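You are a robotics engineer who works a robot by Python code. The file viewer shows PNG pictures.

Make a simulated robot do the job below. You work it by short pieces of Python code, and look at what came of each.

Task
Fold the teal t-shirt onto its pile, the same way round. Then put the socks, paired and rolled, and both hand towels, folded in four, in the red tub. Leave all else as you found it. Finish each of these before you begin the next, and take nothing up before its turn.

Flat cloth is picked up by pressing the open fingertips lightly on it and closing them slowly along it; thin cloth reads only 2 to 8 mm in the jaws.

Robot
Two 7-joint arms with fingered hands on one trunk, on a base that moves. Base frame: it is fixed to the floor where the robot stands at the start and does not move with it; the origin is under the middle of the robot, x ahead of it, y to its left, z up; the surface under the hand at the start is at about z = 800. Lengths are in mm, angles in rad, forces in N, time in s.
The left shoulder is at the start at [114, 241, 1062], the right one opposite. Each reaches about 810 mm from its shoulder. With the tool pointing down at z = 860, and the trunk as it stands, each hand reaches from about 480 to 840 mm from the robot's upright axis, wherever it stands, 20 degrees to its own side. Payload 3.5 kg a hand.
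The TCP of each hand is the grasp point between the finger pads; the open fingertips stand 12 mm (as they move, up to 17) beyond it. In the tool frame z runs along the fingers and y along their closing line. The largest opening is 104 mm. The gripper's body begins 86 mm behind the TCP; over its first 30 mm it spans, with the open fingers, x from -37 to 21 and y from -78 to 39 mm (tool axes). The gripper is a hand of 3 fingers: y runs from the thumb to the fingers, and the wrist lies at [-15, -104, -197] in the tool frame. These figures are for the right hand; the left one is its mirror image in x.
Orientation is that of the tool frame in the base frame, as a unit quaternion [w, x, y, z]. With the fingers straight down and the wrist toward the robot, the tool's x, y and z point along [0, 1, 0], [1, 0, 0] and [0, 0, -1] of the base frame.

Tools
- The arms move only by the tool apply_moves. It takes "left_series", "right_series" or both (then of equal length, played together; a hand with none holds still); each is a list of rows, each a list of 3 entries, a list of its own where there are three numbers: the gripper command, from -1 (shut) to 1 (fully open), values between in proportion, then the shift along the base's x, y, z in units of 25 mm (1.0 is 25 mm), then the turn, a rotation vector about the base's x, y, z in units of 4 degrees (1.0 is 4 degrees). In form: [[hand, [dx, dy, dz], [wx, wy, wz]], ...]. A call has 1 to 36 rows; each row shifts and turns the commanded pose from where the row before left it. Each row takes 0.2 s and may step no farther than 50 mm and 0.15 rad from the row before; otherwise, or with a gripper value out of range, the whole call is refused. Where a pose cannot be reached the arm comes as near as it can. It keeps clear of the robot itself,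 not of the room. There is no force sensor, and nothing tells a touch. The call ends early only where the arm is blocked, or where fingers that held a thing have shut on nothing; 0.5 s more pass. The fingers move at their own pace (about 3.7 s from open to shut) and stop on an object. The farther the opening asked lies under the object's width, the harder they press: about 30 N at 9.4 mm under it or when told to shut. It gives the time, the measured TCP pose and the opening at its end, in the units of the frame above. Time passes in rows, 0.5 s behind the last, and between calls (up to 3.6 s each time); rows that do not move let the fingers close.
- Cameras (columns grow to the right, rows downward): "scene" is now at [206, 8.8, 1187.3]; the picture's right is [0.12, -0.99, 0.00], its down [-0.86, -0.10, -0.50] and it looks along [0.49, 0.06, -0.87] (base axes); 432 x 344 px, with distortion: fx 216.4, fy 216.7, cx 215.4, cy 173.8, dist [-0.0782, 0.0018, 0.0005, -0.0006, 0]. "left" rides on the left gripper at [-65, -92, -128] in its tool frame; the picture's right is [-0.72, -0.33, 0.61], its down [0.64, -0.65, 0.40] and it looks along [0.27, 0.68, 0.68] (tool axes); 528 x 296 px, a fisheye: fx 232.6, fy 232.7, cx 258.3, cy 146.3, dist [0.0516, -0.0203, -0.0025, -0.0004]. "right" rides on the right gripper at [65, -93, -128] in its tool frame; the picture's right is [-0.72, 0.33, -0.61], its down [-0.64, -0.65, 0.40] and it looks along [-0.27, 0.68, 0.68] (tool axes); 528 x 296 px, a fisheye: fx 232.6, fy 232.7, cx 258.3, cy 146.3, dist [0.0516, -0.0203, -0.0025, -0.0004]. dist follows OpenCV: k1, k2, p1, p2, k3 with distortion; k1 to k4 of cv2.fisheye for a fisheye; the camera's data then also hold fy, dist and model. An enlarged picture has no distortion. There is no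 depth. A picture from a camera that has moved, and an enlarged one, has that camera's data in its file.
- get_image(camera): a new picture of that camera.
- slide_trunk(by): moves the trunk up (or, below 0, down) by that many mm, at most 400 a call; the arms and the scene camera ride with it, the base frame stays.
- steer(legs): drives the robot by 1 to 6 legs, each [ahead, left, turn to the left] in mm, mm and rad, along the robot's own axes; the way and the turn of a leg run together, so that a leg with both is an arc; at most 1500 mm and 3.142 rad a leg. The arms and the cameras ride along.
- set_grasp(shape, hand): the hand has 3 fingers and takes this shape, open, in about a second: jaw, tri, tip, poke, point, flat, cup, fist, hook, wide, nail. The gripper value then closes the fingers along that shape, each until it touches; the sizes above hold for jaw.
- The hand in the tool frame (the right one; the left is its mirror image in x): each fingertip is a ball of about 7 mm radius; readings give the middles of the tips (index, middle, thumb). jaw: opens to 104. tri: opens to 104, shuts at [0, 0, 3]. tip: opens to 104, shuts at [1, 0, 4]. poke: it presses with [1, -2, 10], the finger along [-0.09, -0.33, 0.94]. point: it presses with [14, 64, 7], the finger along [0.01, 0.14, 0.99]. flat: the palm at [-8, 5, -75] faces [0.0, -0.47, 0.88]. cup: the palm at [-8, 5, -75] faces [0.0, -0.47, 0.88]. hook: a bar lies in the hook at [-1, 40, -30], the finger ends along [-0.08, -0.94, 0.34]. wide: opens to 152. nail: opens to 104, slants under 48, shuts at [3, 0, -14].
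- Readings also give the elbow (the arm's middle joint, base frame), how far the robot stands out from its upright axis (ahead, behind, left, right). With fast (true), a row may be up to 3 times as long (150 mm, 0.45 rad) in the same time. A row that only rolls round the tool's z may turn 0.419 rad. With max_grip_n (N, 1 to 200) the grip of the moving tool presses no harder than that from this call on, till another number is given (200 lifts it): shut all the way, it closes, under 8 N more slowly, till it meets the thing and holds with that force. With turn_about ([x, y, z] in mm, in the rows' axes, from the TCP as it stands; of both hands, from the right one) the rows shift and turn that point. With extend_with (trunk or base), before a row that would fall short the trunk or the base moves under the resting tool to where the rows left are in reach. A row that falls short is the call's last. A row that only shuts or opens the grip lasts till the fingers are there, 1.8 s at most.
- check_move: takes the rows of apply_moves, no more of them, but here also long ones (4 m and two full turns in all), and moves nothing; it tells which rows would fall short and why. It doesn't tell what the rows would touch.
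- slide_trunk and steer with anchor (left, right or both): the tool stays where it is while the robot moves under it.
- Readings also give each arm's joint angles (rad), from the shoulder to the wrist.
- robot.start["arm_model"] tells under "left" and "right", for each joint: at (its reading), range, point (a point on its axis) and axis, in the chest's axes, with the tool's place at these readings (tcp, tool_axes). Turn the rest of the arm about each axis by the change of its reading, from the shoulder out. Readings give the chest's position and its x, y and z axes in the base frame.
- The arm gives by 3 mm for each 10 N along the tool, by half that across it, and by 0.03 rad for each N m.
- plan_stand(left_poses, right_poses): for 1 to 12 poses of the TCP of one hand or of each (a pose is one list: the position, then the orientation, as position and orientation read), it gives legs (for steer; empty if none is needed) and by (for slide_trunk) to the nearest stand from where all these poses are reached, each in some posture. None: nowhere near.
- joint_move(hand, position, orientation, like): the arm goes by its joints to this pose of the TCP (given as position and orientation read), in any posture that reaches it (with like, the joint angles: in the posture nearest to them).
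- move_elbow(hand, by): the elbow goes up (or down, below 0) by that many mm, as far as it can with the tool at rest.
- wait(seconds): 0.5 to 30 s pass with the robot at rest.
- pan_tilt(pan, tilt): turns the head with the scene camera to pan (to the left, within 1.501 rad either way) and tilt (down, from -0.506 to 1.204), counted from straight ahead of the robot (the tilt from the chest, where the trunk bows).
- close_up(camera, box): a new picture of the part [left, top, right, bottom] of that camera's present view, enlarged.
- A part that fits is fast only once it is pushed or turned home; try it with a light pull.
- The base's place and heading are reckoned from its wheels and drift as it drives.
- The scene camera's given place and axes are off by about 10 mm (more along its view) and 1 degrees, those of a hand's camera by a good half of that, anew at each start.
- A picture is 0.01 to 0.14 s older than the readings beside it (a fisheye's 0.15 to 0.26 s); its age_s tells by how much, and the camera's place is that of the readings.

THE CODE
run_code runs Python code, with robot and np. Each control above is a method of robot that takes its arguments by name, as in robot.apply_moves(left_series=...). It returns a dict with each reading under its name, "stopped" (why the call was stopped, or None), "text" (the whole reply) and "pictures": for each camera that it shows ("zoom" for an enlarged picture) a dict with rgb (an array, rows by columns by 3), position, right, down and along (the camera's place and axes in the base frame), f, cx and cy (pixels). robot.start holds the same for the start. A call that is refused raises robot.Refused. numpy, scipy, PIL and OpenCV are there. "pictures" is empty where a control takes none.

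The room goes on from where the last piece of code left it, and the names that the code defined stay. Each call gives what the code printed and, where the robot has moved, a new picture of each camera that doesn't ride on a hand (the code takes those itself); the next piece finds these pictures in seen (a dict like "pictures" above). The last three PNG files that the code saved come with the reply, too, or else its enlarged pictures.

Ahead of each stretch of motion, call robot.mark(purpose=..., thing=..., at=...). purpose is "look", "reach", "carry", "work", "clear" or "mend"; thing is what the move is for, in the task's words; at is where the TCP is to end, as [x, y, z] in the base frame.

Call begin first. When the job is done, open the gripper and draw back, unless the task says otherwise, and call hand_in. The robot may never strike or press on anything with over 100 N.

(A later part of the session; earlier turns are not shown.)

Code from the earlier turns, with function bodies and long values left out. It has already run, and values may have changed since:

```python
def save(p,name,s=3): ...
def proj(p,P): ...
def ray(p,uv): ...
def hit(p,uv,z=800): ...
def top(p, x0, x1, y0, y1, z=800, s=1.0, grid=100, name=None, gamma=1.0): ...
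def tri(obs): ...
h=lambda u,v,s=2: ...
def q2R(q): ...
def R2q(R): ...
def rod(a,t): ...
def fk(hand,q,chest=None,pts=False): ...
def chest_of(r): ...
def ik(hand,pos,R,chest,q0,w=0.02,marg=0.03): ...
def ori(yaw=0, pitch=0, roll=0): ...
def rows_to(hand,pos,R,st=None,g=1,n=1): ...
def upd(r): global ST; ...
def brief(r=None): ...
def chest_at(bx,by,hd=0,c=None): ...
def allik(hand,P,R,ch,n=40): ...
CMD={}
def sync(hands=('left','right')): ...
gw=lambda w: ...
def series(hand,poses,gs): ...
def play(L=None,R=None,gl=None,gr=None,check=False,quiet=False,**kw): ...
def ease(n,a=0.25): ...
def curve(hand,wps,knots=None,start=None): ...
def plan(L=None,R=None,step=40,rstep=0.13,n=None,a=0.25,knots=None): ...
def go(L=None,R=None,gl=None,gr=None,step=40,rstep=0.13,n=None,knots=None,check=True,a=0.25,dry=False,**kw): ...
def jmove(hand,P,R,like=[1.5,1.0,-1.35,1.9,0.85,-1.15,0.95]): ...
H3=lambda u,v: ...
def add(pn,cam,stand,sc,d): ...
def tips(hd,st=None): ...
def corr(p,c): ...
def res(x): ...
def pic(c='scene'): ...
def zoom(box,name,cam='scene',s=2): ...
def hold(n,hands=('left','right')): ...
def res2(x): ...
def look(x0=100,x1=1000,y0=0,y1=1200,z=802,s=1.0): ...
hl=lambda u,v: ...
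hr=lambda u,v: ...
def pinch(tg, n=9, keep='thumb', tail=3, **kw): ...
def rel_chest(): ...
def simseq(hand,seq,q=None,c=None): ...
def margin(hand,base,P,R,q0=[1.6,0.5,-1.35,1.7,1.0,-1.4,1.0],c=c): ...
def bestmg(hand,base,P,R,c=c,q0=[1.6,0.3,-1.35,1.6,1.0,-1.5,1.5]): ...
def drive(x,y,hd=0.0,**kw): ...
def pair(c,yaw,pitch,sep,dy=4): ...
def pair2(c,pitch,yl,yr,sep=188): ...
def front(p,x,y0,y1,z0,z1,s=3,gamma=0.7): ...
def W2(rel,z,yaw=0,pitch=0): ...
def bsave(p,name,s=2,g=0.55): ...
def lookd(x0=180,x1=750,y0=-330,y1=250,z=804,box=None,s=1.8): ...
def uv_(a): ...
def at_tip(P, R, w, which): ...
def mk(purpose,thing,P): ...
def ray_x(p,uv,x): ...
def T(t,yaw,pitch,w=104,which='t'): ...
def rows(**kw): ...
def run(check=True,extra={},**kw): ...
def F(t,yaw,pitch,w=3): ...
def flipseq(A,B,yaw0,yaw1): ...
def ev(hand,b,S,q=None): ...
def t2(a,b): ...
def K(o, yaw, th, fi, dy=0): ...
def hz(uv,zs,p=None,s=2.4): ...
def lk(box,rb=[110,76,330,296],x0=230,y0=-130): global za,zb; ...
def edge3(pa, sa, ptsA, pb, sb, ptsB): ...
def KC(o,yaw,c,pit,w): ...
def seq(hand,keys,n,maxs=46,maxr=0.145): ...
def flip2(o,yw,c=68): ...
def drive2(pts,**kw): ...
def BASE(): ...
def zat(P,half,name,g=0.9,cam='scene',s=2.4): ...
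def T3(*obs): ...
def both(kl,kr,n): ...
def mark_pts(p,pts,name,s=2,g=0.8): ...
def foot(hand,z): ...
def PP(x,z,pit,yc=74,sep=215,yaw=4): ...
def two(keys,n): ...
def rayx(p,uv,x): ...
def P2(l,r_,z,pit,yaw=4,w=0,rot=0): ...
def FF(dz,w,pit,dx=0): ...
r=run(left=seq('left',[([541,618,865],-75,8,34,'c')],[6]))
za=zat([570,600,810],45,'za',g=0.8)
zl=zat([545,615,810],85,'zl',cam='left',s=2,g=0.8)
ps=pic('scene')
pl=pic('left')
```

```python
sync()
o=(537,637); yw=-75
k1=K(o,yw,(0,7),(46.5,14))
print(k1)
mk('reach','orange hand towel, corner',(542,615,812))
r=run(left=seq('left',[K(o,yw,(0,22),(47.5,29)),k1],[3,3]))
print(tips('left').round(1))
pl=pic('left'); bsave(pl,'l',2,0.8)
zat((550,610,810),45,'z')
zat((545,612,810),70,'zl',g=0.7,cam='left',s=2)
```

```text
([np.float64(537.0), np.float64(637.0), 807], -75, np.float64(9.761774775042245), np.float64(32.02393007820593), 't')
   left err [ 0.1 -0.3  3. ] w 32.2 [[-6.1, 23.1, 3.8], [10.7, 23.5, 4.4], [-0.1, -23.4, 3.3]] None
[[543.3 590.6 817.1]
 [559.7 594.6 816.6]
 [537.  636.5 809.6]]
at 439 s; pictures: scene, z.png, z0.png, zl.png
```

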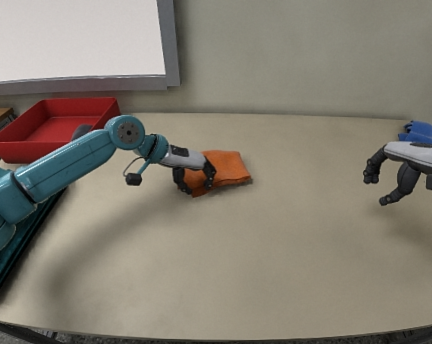

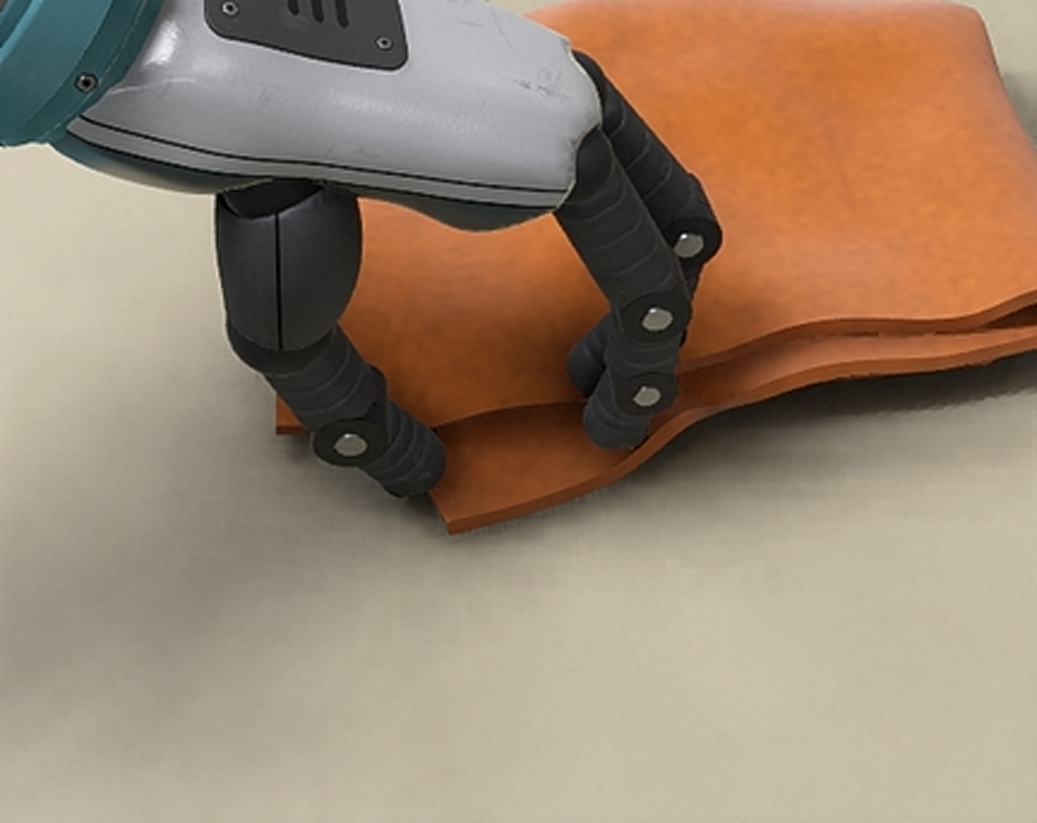

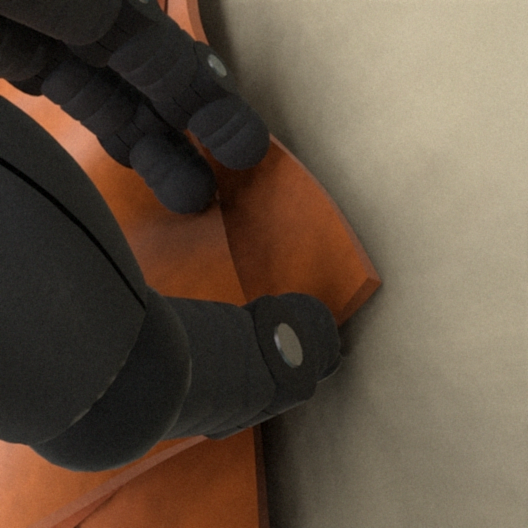

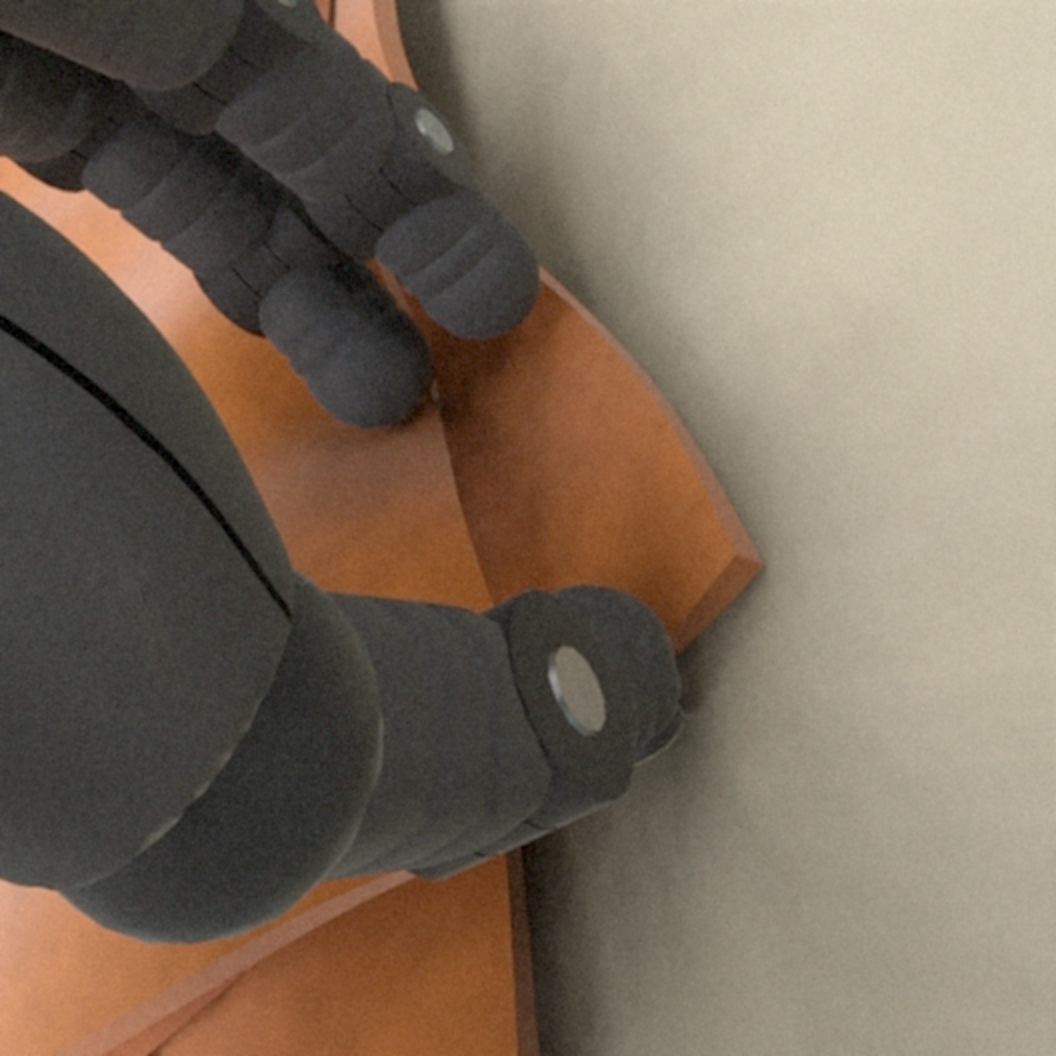

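```python
keys=[K(o,yw,(2,7),(36,13.5)),K(o,yw,(6,7),(27,11.5))]
r=run(left=seq('left',keys,[4,4]))
print(tips('left').round(1))
zat((550,610,810),45,'z')
zat((545,612,810),70,'zl',g=0.7,cam='left',s=2)
```

```text
left err [-0.3 -1.2  2.1] w 10.2 [[-5.0, 10.7, 3.3], [10.9, 11.4, 1.7], [-1.4, -5.4, 0.4]] None
[[538.8 608.6 814.2]
 [554.2 612.4 816. ]
 [538.  625.3 812.9]]
at 442 s; pictures: scene, z.png, z0.png, zl.png
```

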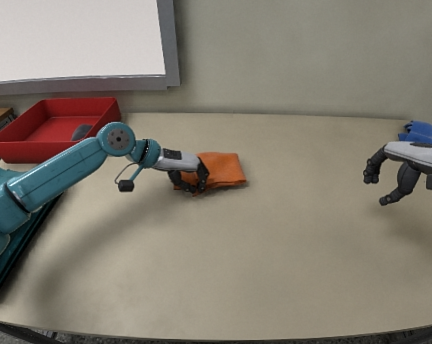

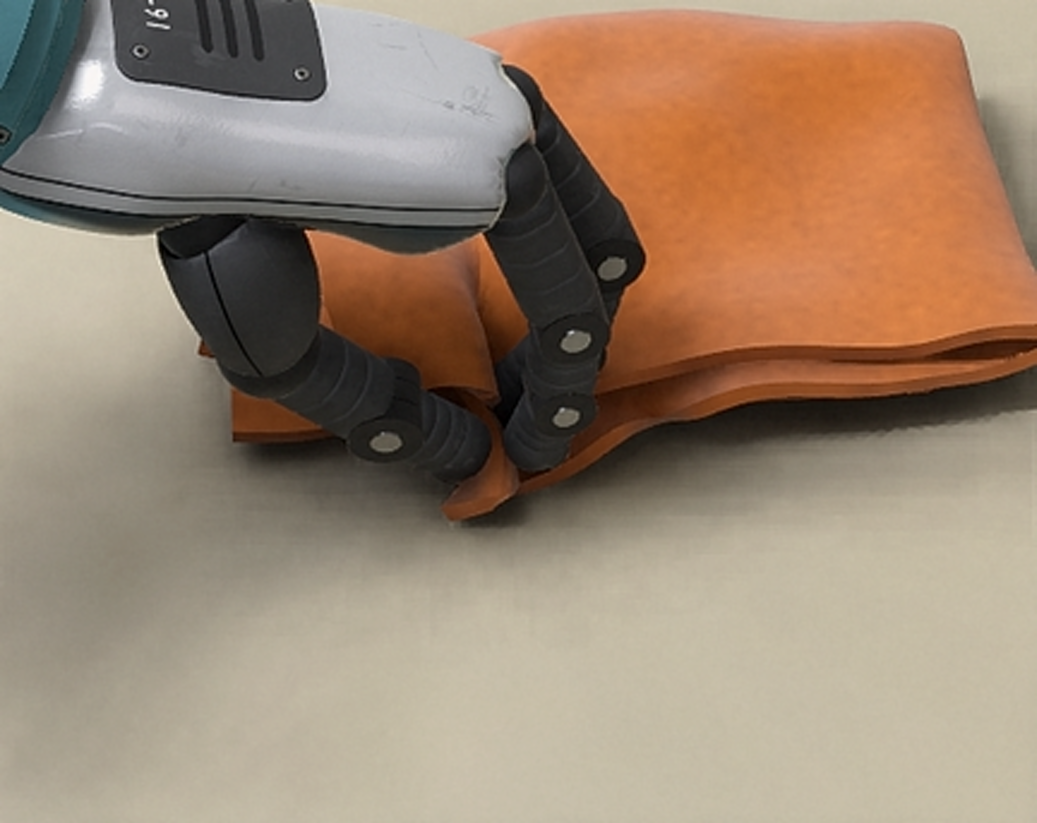

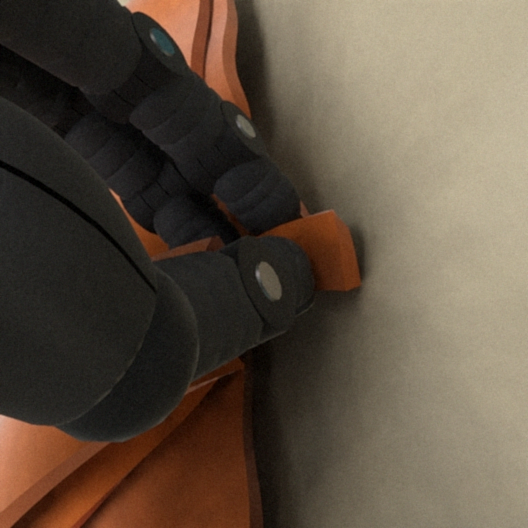

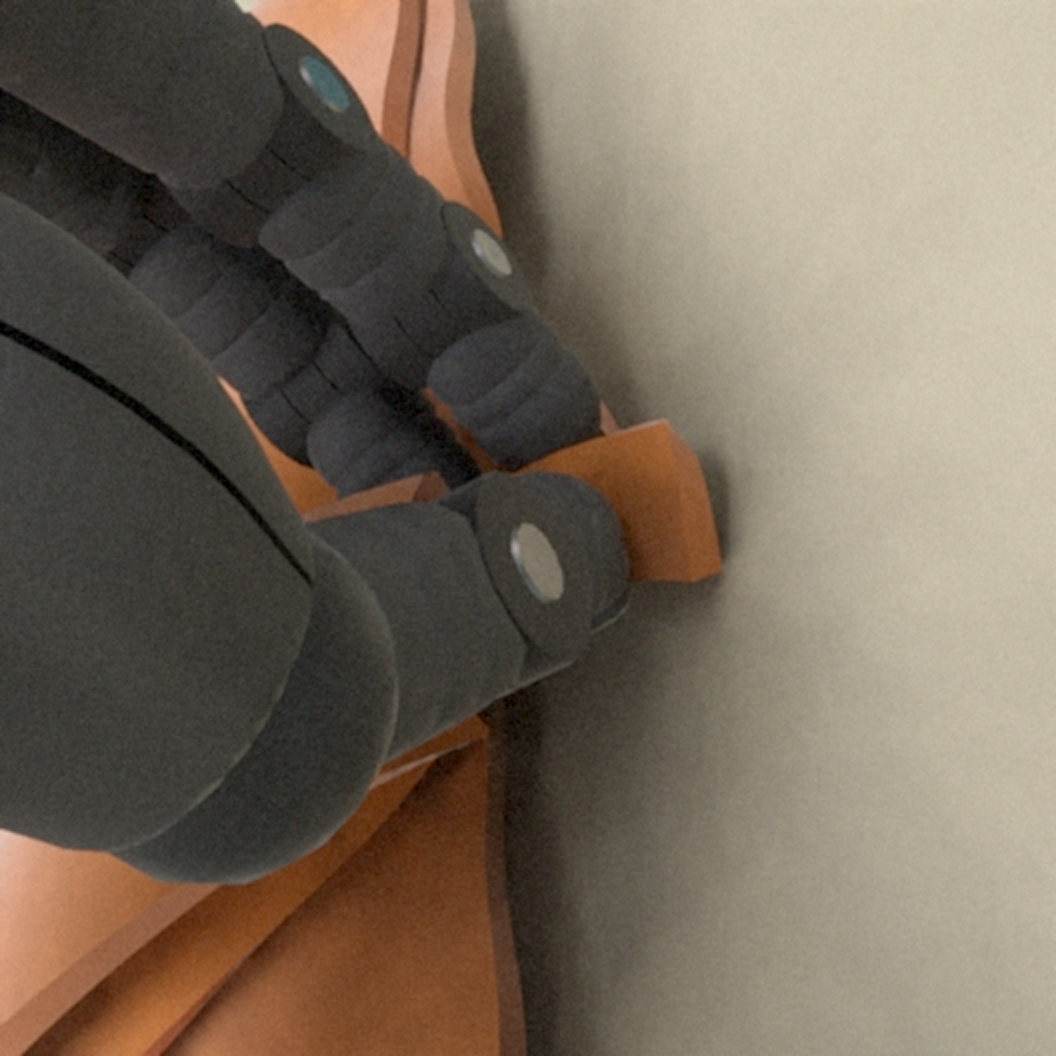

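```python
P,R=CMD['left']; print(P)
Pc=P+np.array([0,1,1.5])
mk('work','orange hand towel, open it out',Pc+[-8,15,70])
r=run(left=seq('left',[(Pc,yw,12,0,'c'),(Pc,yw,12,0,'c'),(Pc+[-2,3,20],yw,12,0,'c'),(Pc+[-8,15,70],yw,12,0,'c')],[2,2,2,3]))
print(tips('left').round(1))
zat((560,620,850),60,'z')
pl=pic('left'); bsave(pl,'l',2,0.8)
```

```text
[541.04480297 621.90458979 812.6227825 ]
   left err [-0.1 -0.2  0.1] w 2.0 [[-6.1, 9.6, 4.1], [10.0, 6.3, 3.1], [-0.4, -4.1, 0.9]] None
[[529.7 626.2 882.2]
 [544.3 633.7 882.5]
 [531.5 641.3 882.5]]
at 444 s; pictures: scene, z0.png, z.png, l.png
```

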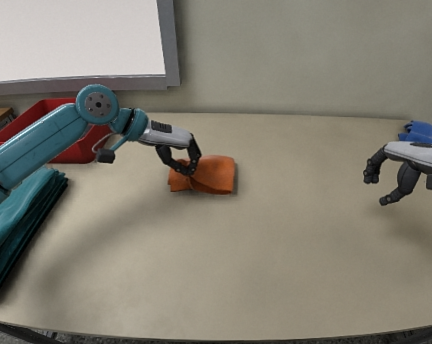

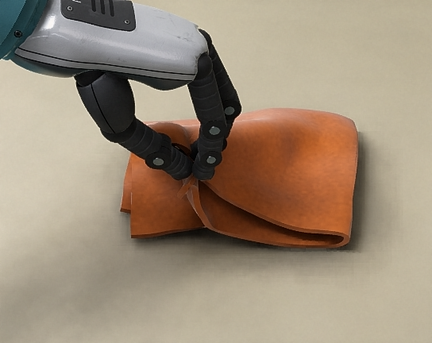

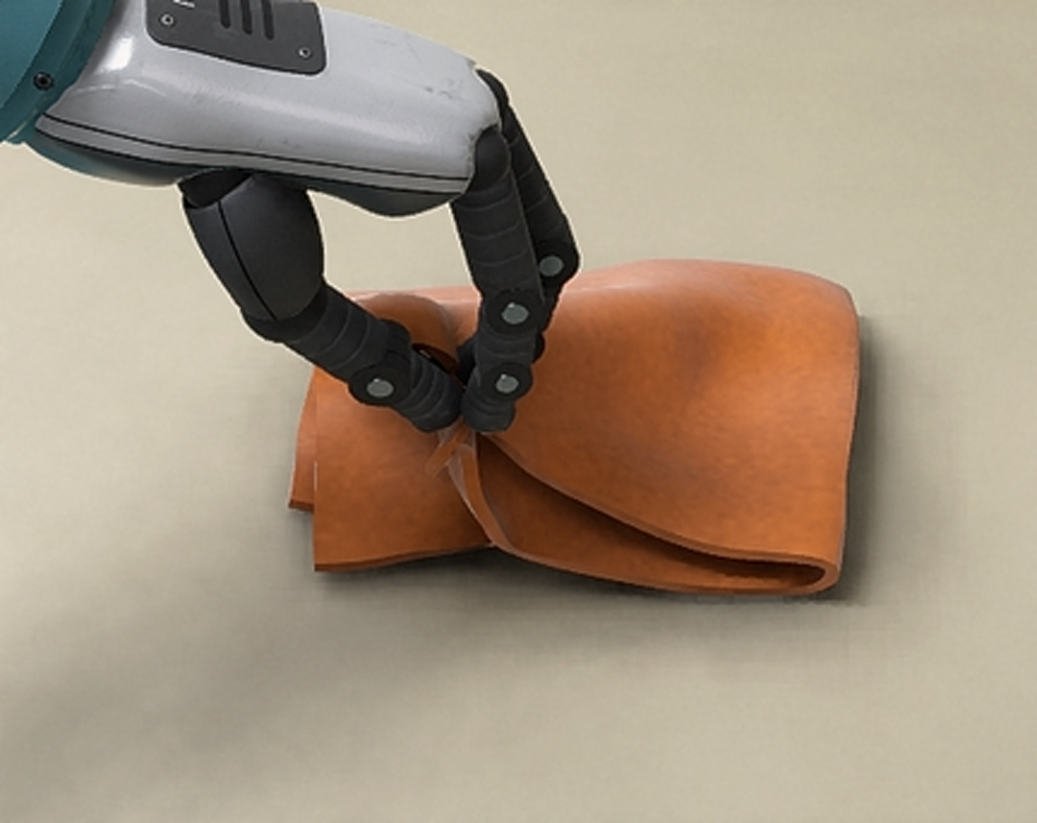

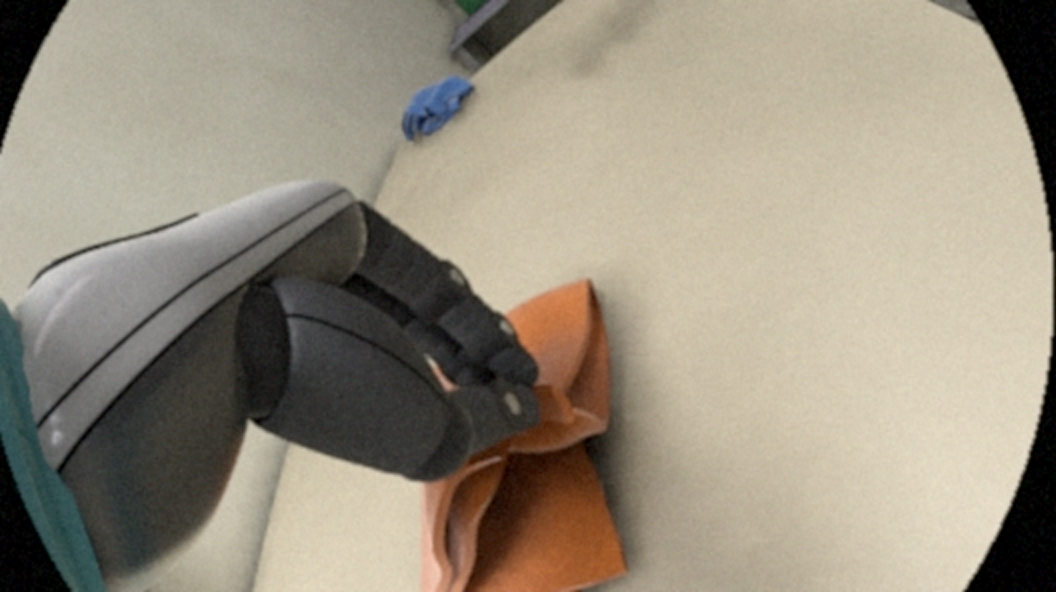

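```python
za=zat((590,600,830),36,'z',g=0.7)
zb=zat((560,630,840),100,'zl',g=0.6,cam='left',s=2)
pr=pic('right'); bsave(pr,'r',2,0.8)
```

```text
at 444 s; pictures: z0.png, zl.png, r.png
```

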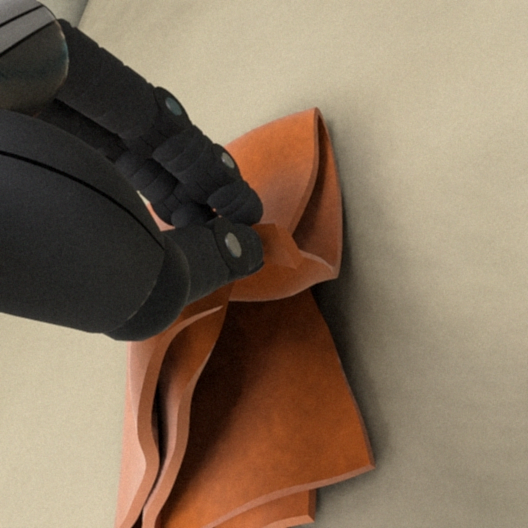

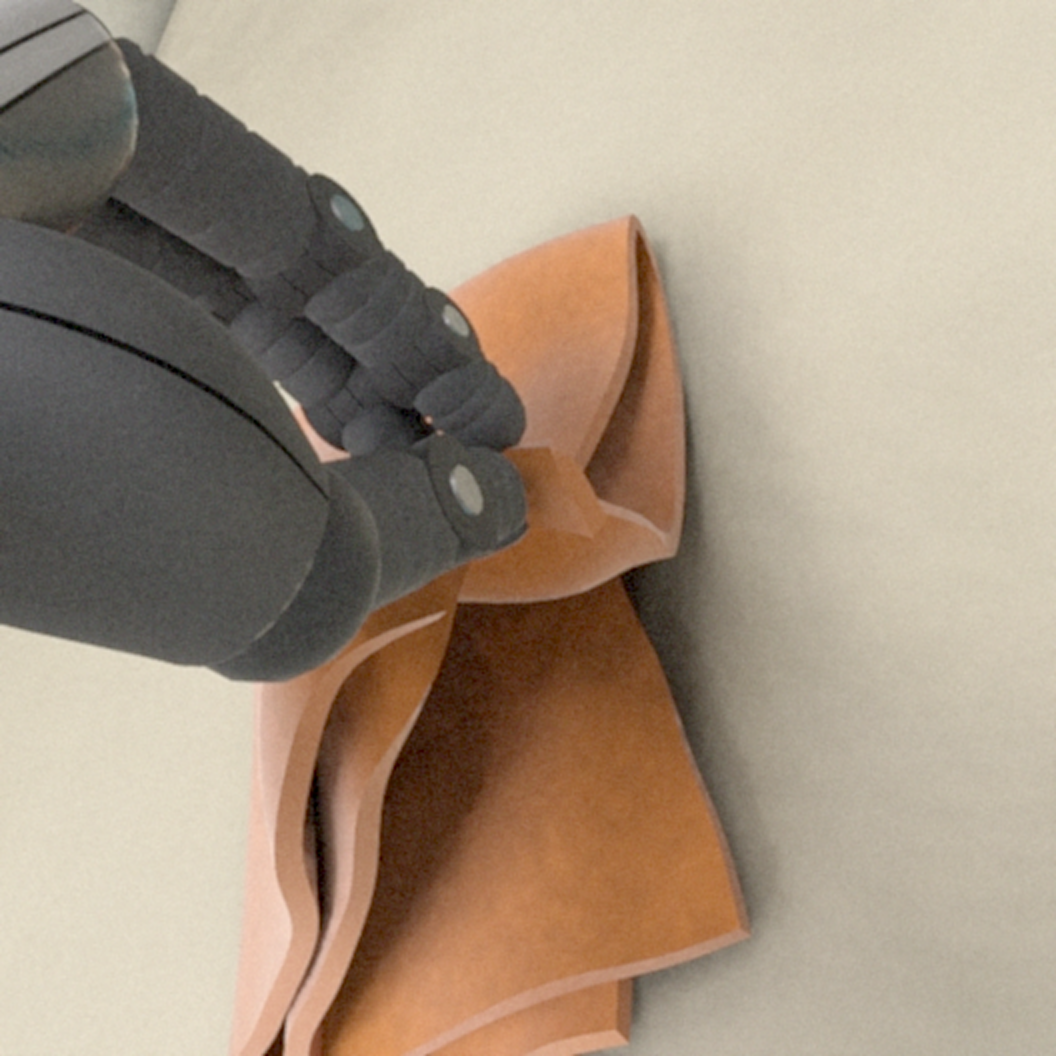

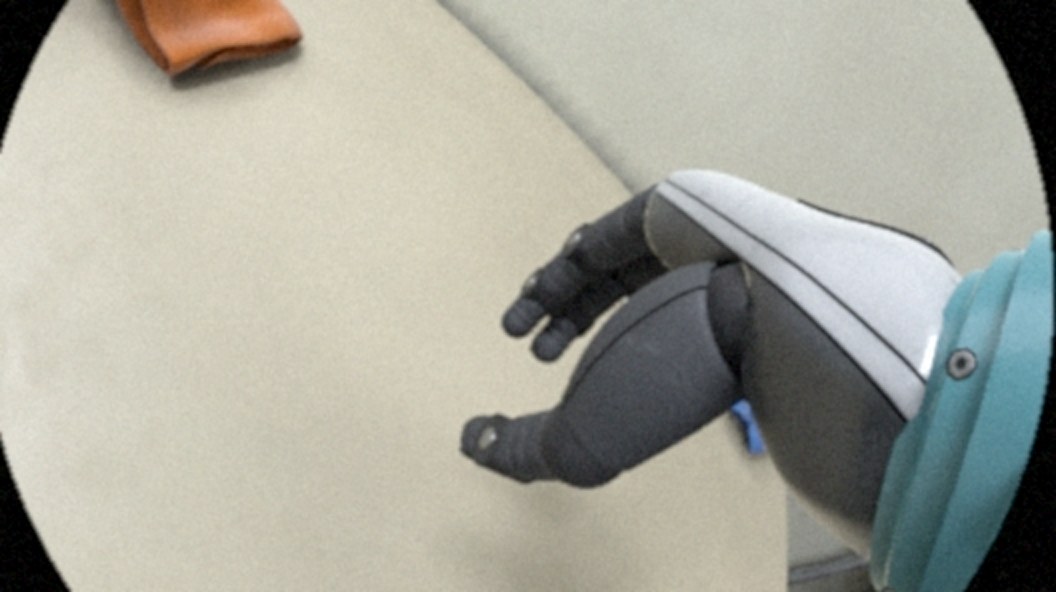

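View /tmp/z.png

```text
The path /tmp/z.png does not exist. Please provide a valid path.
```

```python
import os; print(os.getcwd())
zr=zoom([30,0,170,70],'z0',cam='right',s=1); bsave(zr,'zr',2,0.6)
bsave(za,'z',2.4,0.6)
```

```text
/workdir/runs/start0
at 444 s; pictures: z0.png, zr.png, z.png
```

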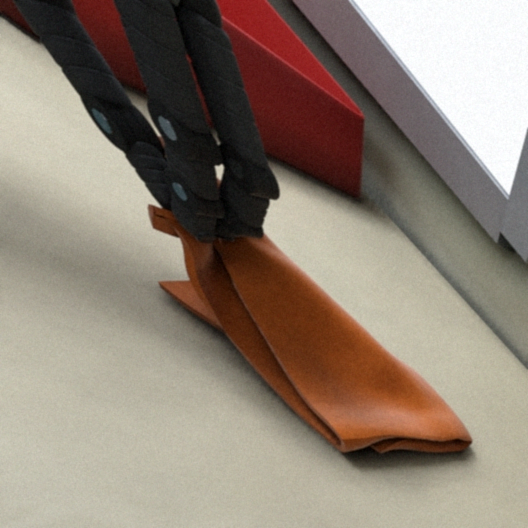

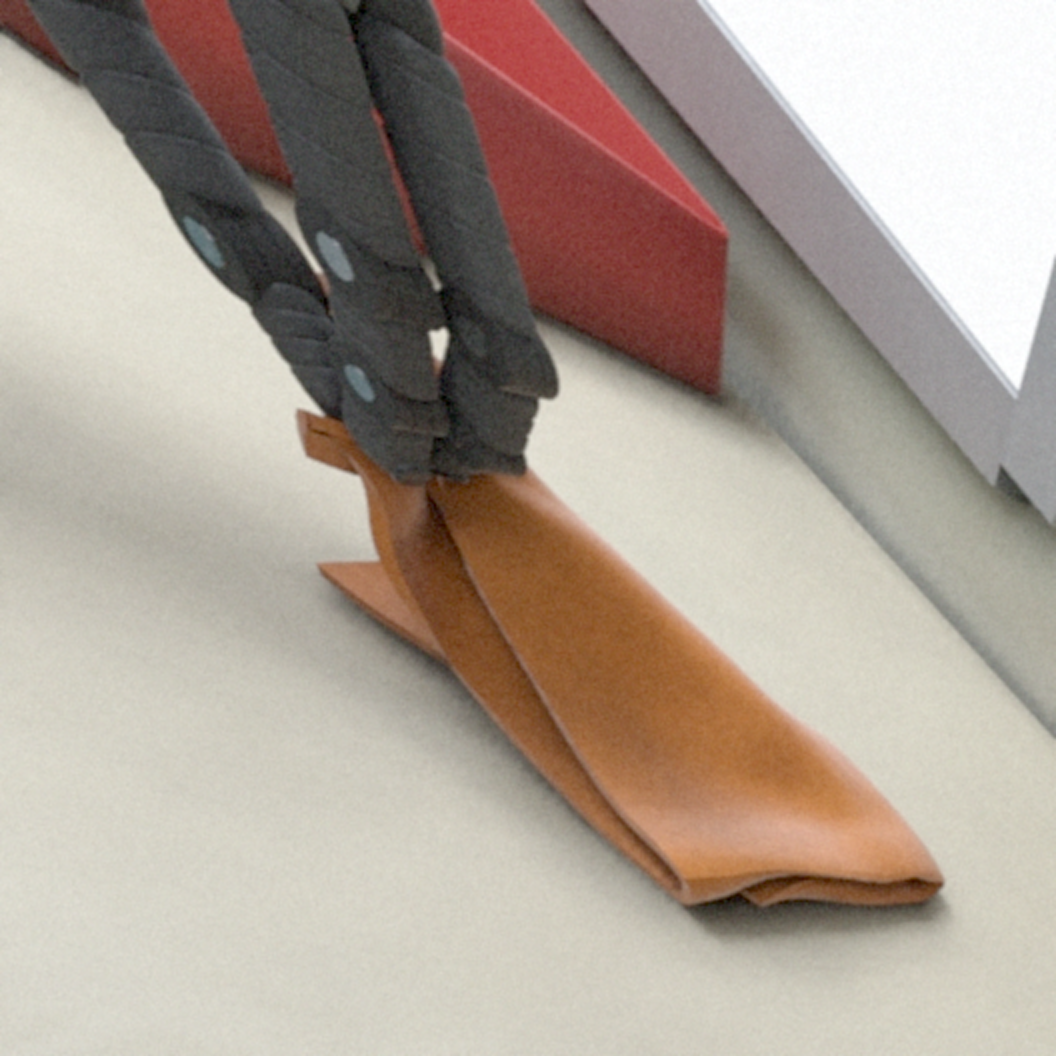

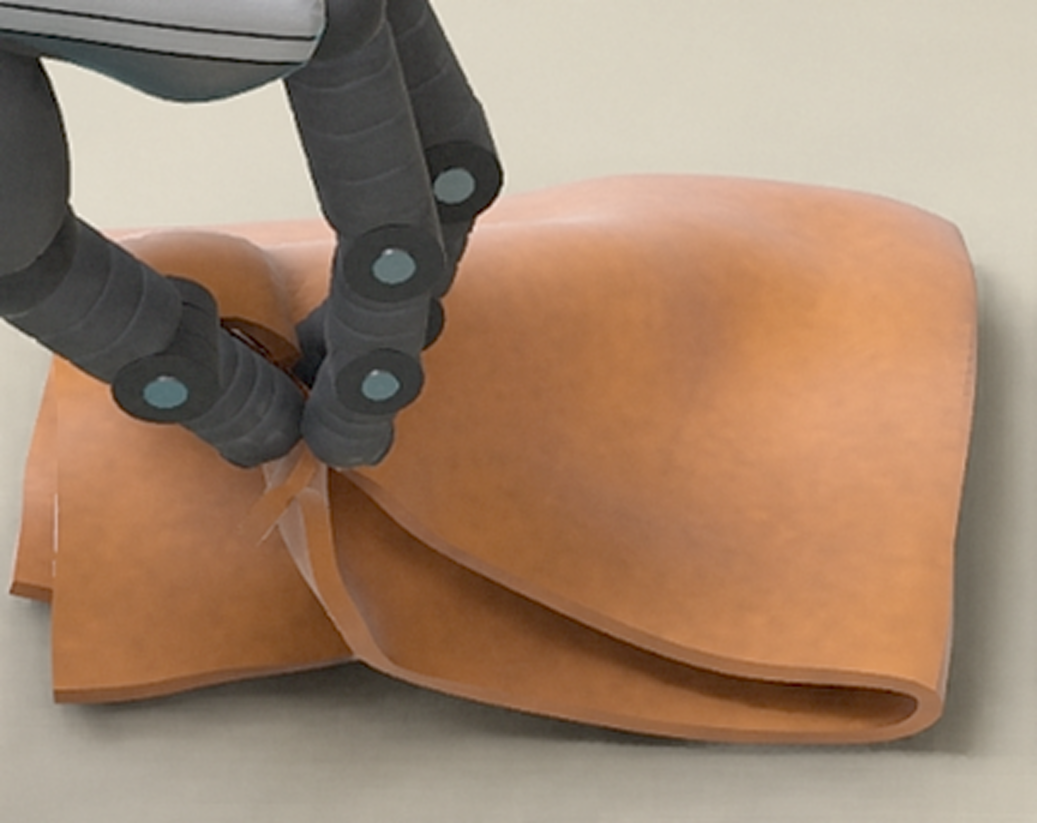

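```python
mk('mend','orange hand towel, turn the skewed flap back',(765,622,858))
keys=[((600,632,922),-62,14,0,'c'),((690,627,922),-48,20,0,'c'),((765,622,858),-38,24,0,'c')]
r=run(left=seq('left',keys,[3,3,3]))
zat((680,590,830),60,'z')
pl=pic('left'); bsave(pl,'l',2,0.8)
```

```text
left hand would fall short: row 9 (row 9: the arm is stretched; short by 39.0 mm and 0.052 rad; the last pose is in reach with the trunk moved by -150.0 mm; with extend_with the robot looks for a place from which the rows are in reach)
left fingertips at the last pose, as now bent (base frame): [[769.0, 611.0, 857.0], [777.0, 625.0, 858.0], [762.0, 624.0, 855.0]]
Traceback (most recent call last):
  File "code155", line 3, in <module>
    r=run(left=seq('left',keys,[3,3,3]))
  File "code85", line 16, in run
    if 'every row is in reach' not in t: print(t[:600]); raise RuntimeError('out of reach')
                                                         ^^^^^^^^^^^^^^^^^^^^^^^^^^^^^^^^^^
RuntimeError: out of reach
at 444 s; pictures: scene
```

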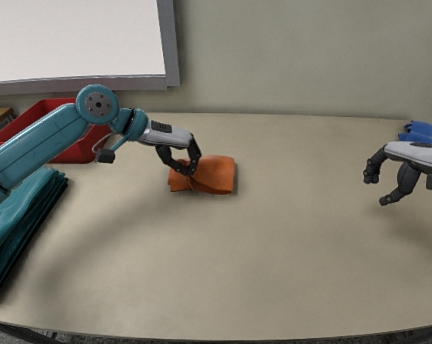

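```python
for last in [((765,635,862),-25,38,0,'c'),((755,635,865),-25,35,0,'c'),((765,635,862),-15,40,0,'c')]:
    keys=[((600,634,922),-58,18,0,'c'),((690,634,922),-40,28,0,'c'),last]
    c=robot.check_move(**rows(left=seq('left',keys,[3,3,3]))); print(last,c['text'][:200])
```

```text
((765, 635, 862), -25, 38, 0, 'c') every row is in reach
left fingertips at the last pose, as now bent (base frame): [[771.0, 625.0, 864.0], [776.0, 641.0, 863.0], [762.0, 636.0, 858.0]]
((755, 635, 865), -25, 35, 0, 'c') every row is in reach
left fingertips at the last pose, as now bent (base frame): [[761.0, 625.0, 866.0], [765.0, 641.0, 866.0], [752.0, 636.0, 861.0]]
((765, 635, 862), -15, 40, 0, 'c') every row is in reach
left fingertips at the last pose, as now bent (base frame): [[772.0, 626.0, 864.0], [774.0, 642.0, 864.0], [762.0, 635.0, 858.0]]
at 444 s; pictures: scene
```

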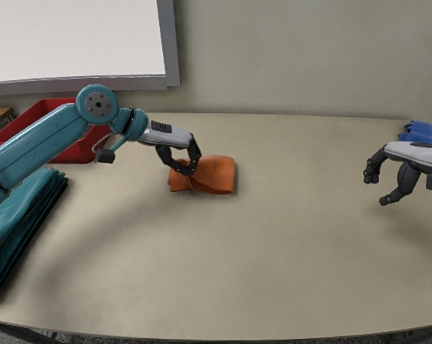

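```python
mk('mend','orange hand towel, turn the skewed flap back',(765,635,862))
keys=[((600,634,922),-58,18,0,'c'),((690,634,922),-40,28,0,'c'),((765,635,862),-22,38,0,'c')]
r=run(left=seq('left',keys,[3,3,3]))
zat((680,590,830),60,'z')
pl=pic('left'); bsave(pl,'l',2,0.8)
```

```text
left err [-0.2 -0.3 -0.2] w 0.2 [[-4.8, 5.4, 3.0], [13.2, 8.3, 4.6], [3.4, -5.3, 0.7]] None
at 447 s; pictures: scene, z0.png, z.png, l.png
```

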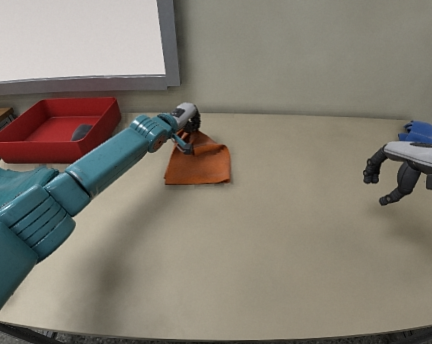

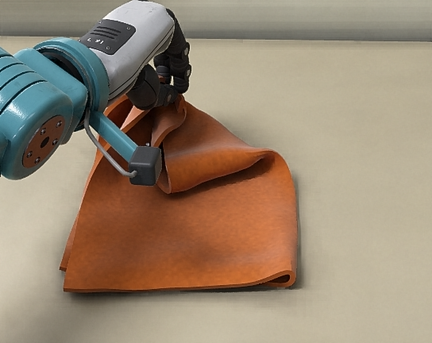

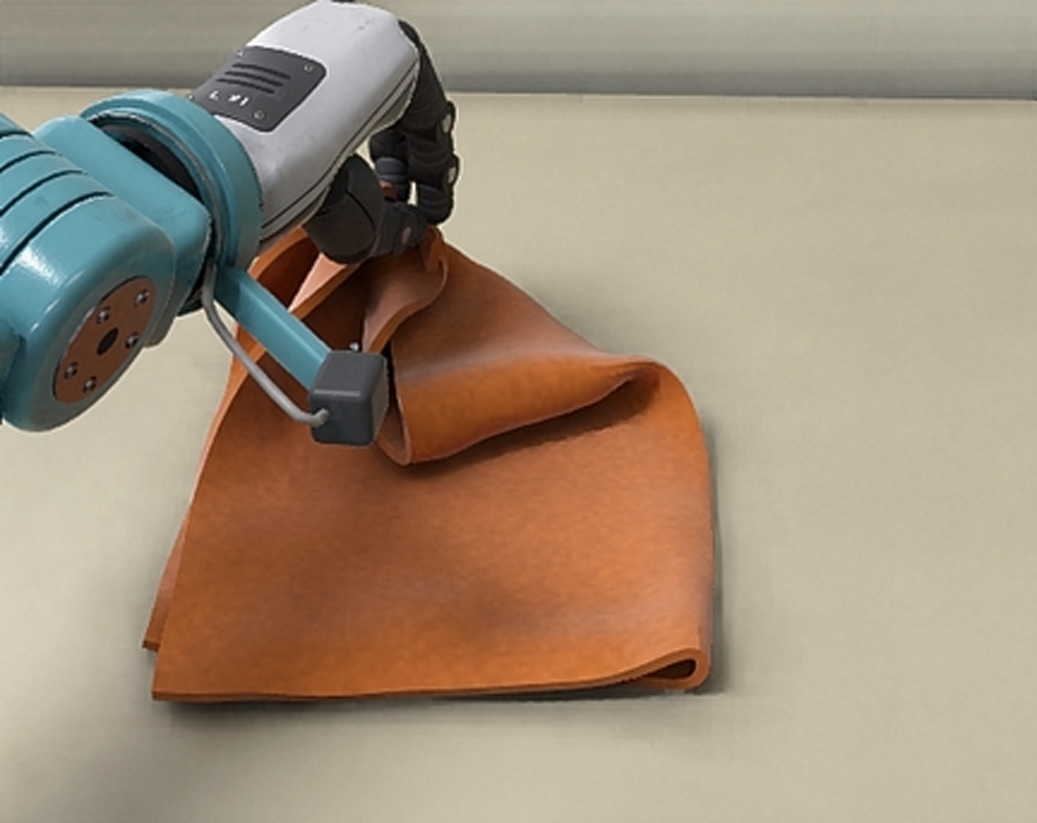

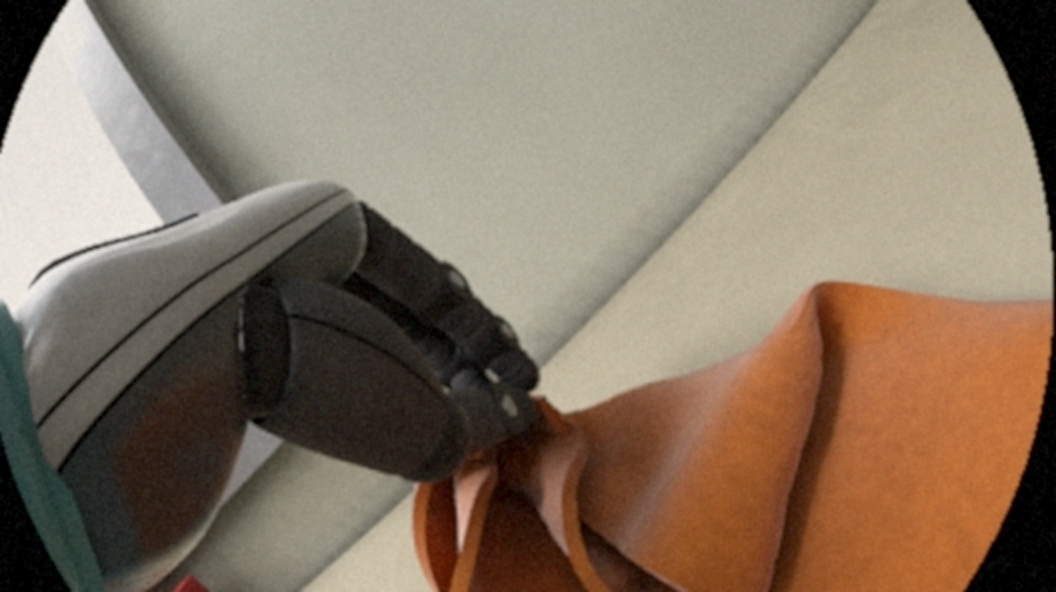

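```python
z=zat((600,620,805),40,'z',g=0.8)
im=top(z,520,700,540,720,z=805,s=4,grid=20,name='t',gamma=0.8)
```

```text
at 447 s; pictures: z0.png, z.png, t.png
```

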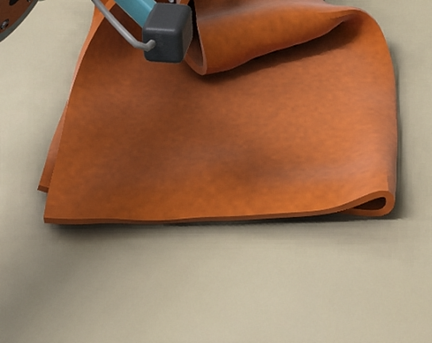

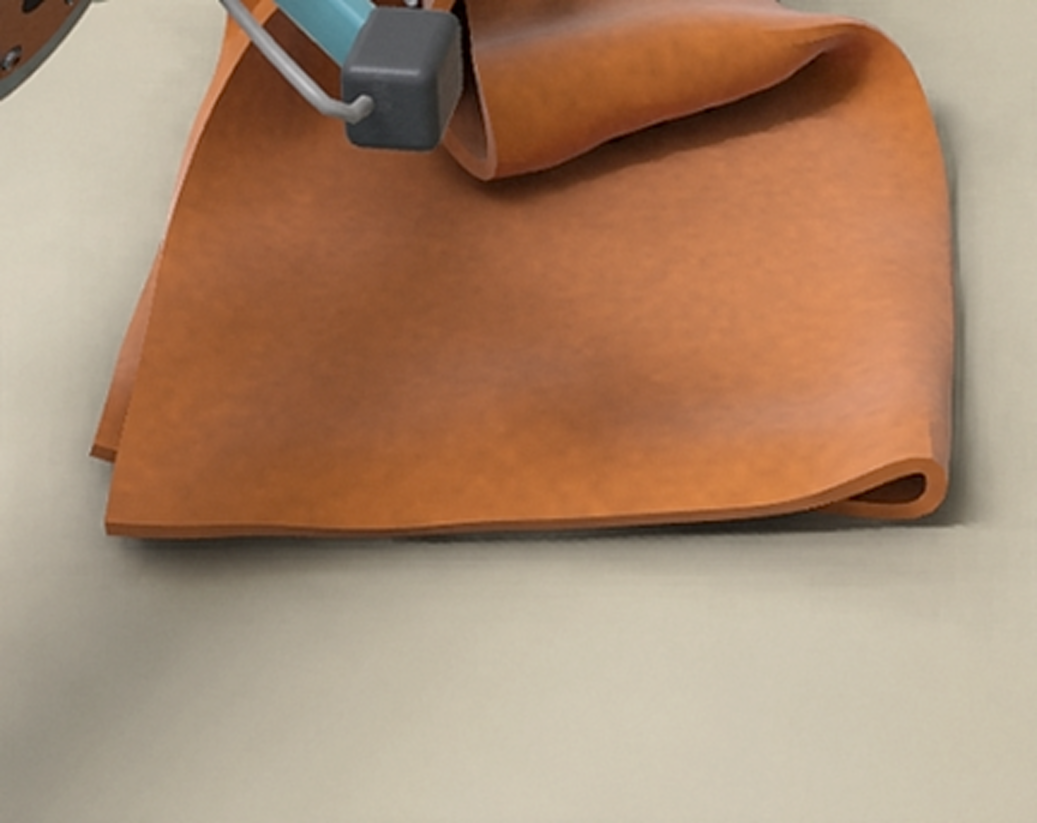

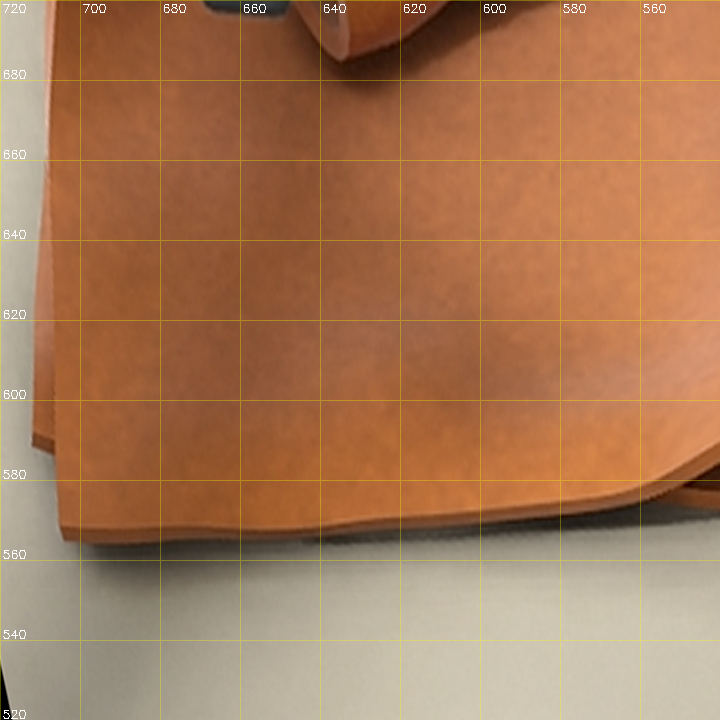

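```python
mk('clear','orange hand towel, flap',(755,642,915))
r=run(left=seq('left',[((768,635,862),-22,38,30,'c'),((762,640,912),-18,34,32,'c')],[5,3]))
mk('reach','orange hand towel, corner',(572,686,860))
r=run(left=seq('left',[((650,672,912),-8,18,30,'c'),((572,686,860),0,6,28,'c')],[3,3]))
z=zat((620,640,805),55,'z',g=0.8)
zl=zat((572,686,805),80,'zl',g=0.7,cam='left',s=2)
```

```text
left err [-0.2  0.  -0.3] w 30.2 [[-5.9, 23.3, 4.2], [10.4, 23.4, 4.5], [1.0, -23.9, 2.9]] None
   left err [ 0.4 -0.4 -0.2] w 27.5 [[-5.4, 21.1, 3.7], [10.2, 20.9, 4.5], [-0.3, -21.7, 2.6]] None
at 451 s; pictures: scene, z.png, z0.png, zl.png
```

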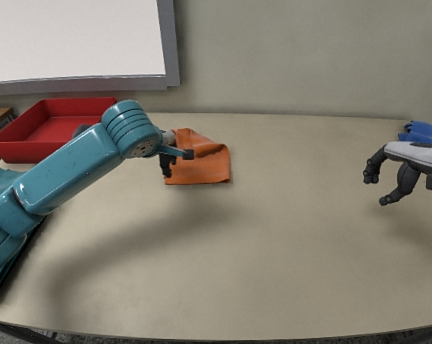

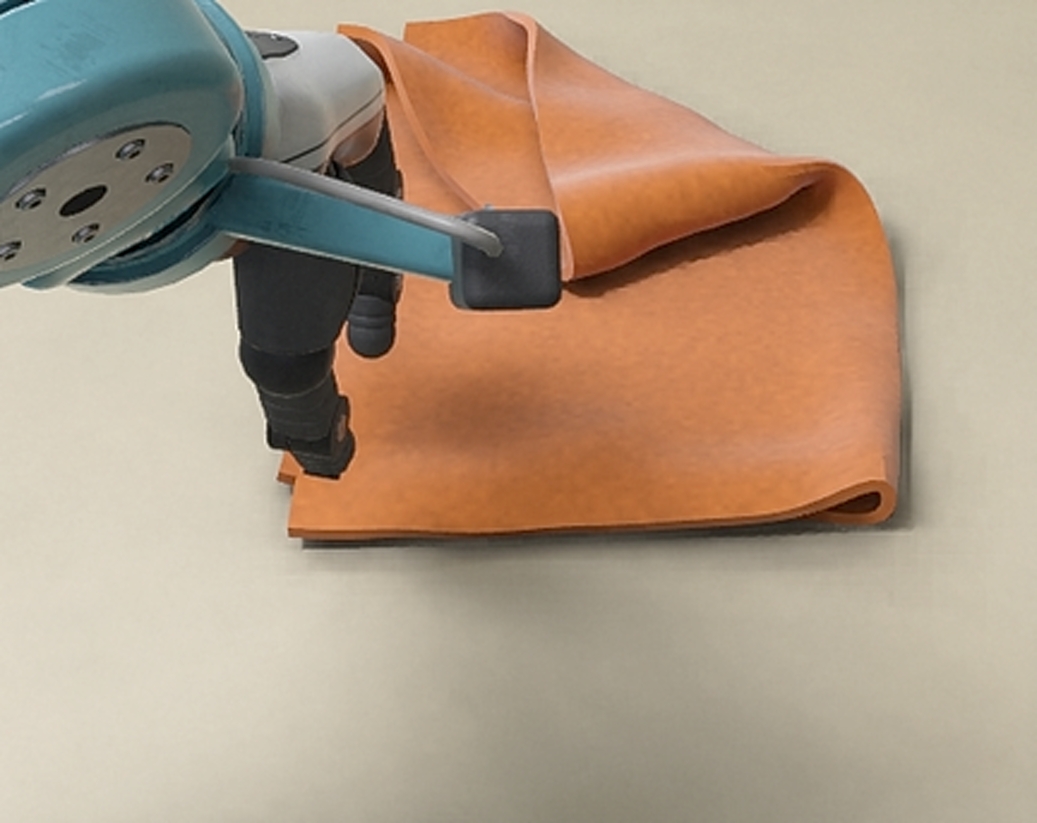

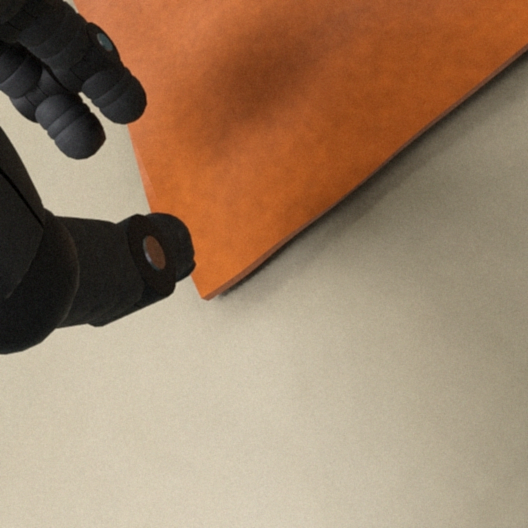

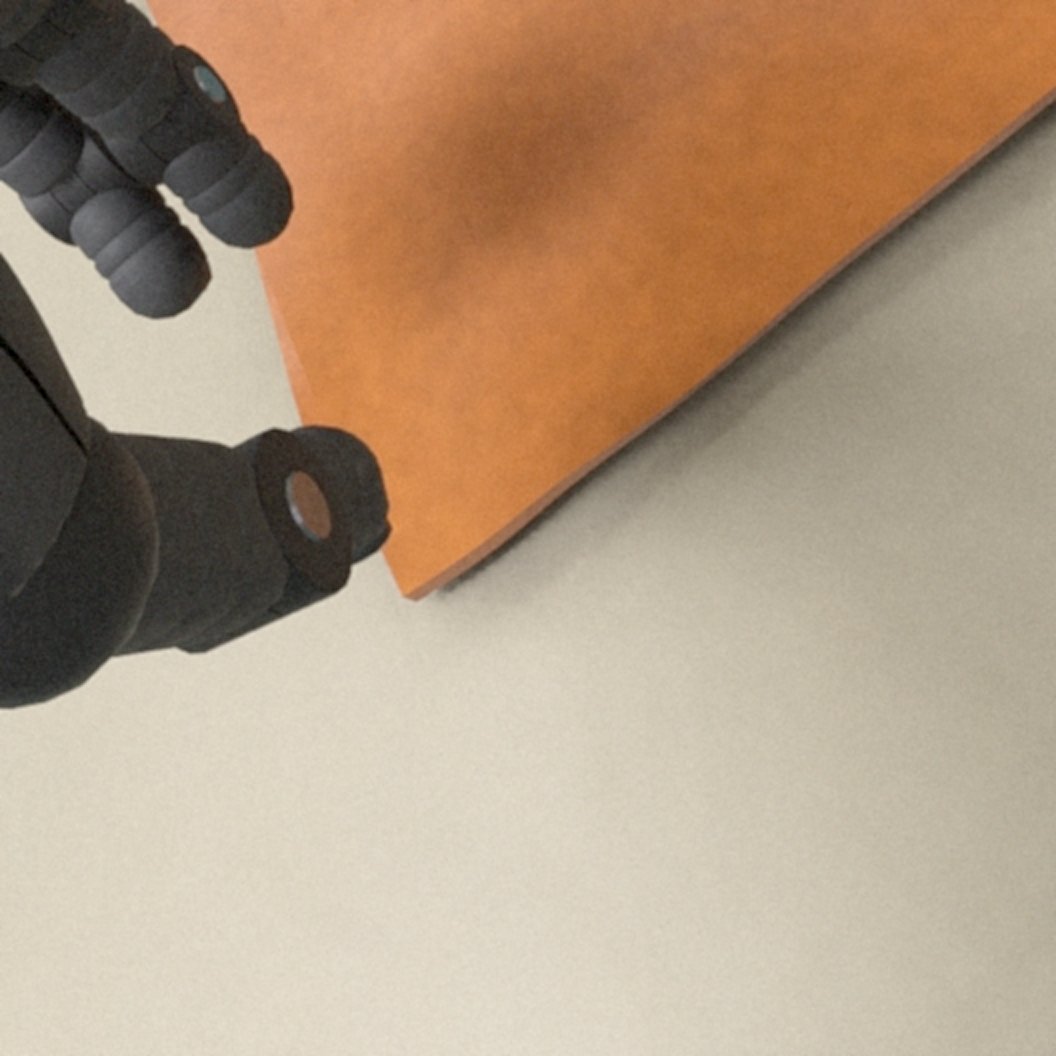

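```python
print(T3((z,2.4,(288,530)),(zl,2,(408,594))))
for zz in (804,808,812):
    print(zz,[np.round(hit(zl,np.array(u)/2,zz),1) for u in [(408,594),(500,530),(600,455)]],np.round(hit(z,np.array((288,530))/2.4,zz),1))
```

```text
[558.6 700.9 813.8] [0.9 0.9]
[558.6 700.9 813.8]
804 [array([[563.1, 704.8, 804. ]]), array([[563.1, 686.8, 804. ]]), array([[563.8, 667.9, 804. ]])] [[568.9 704.9 804. ]]
808 [array([[561. , 702.8, 808. ]]), array([[561.1, 685.3, 808. ]]), array([[561.8, 666.8, 808. ]])] [[565.  703.6 808. ]]
812 [array([[559. , 700.8, 812. ]]), array([[559.1, 683.7, 812. ]]), array([[559.8, 665.7, 812. ]])] [[561.1 702.3 812. ]]
at 451 s; pictures: none, as the robot has not moved
```

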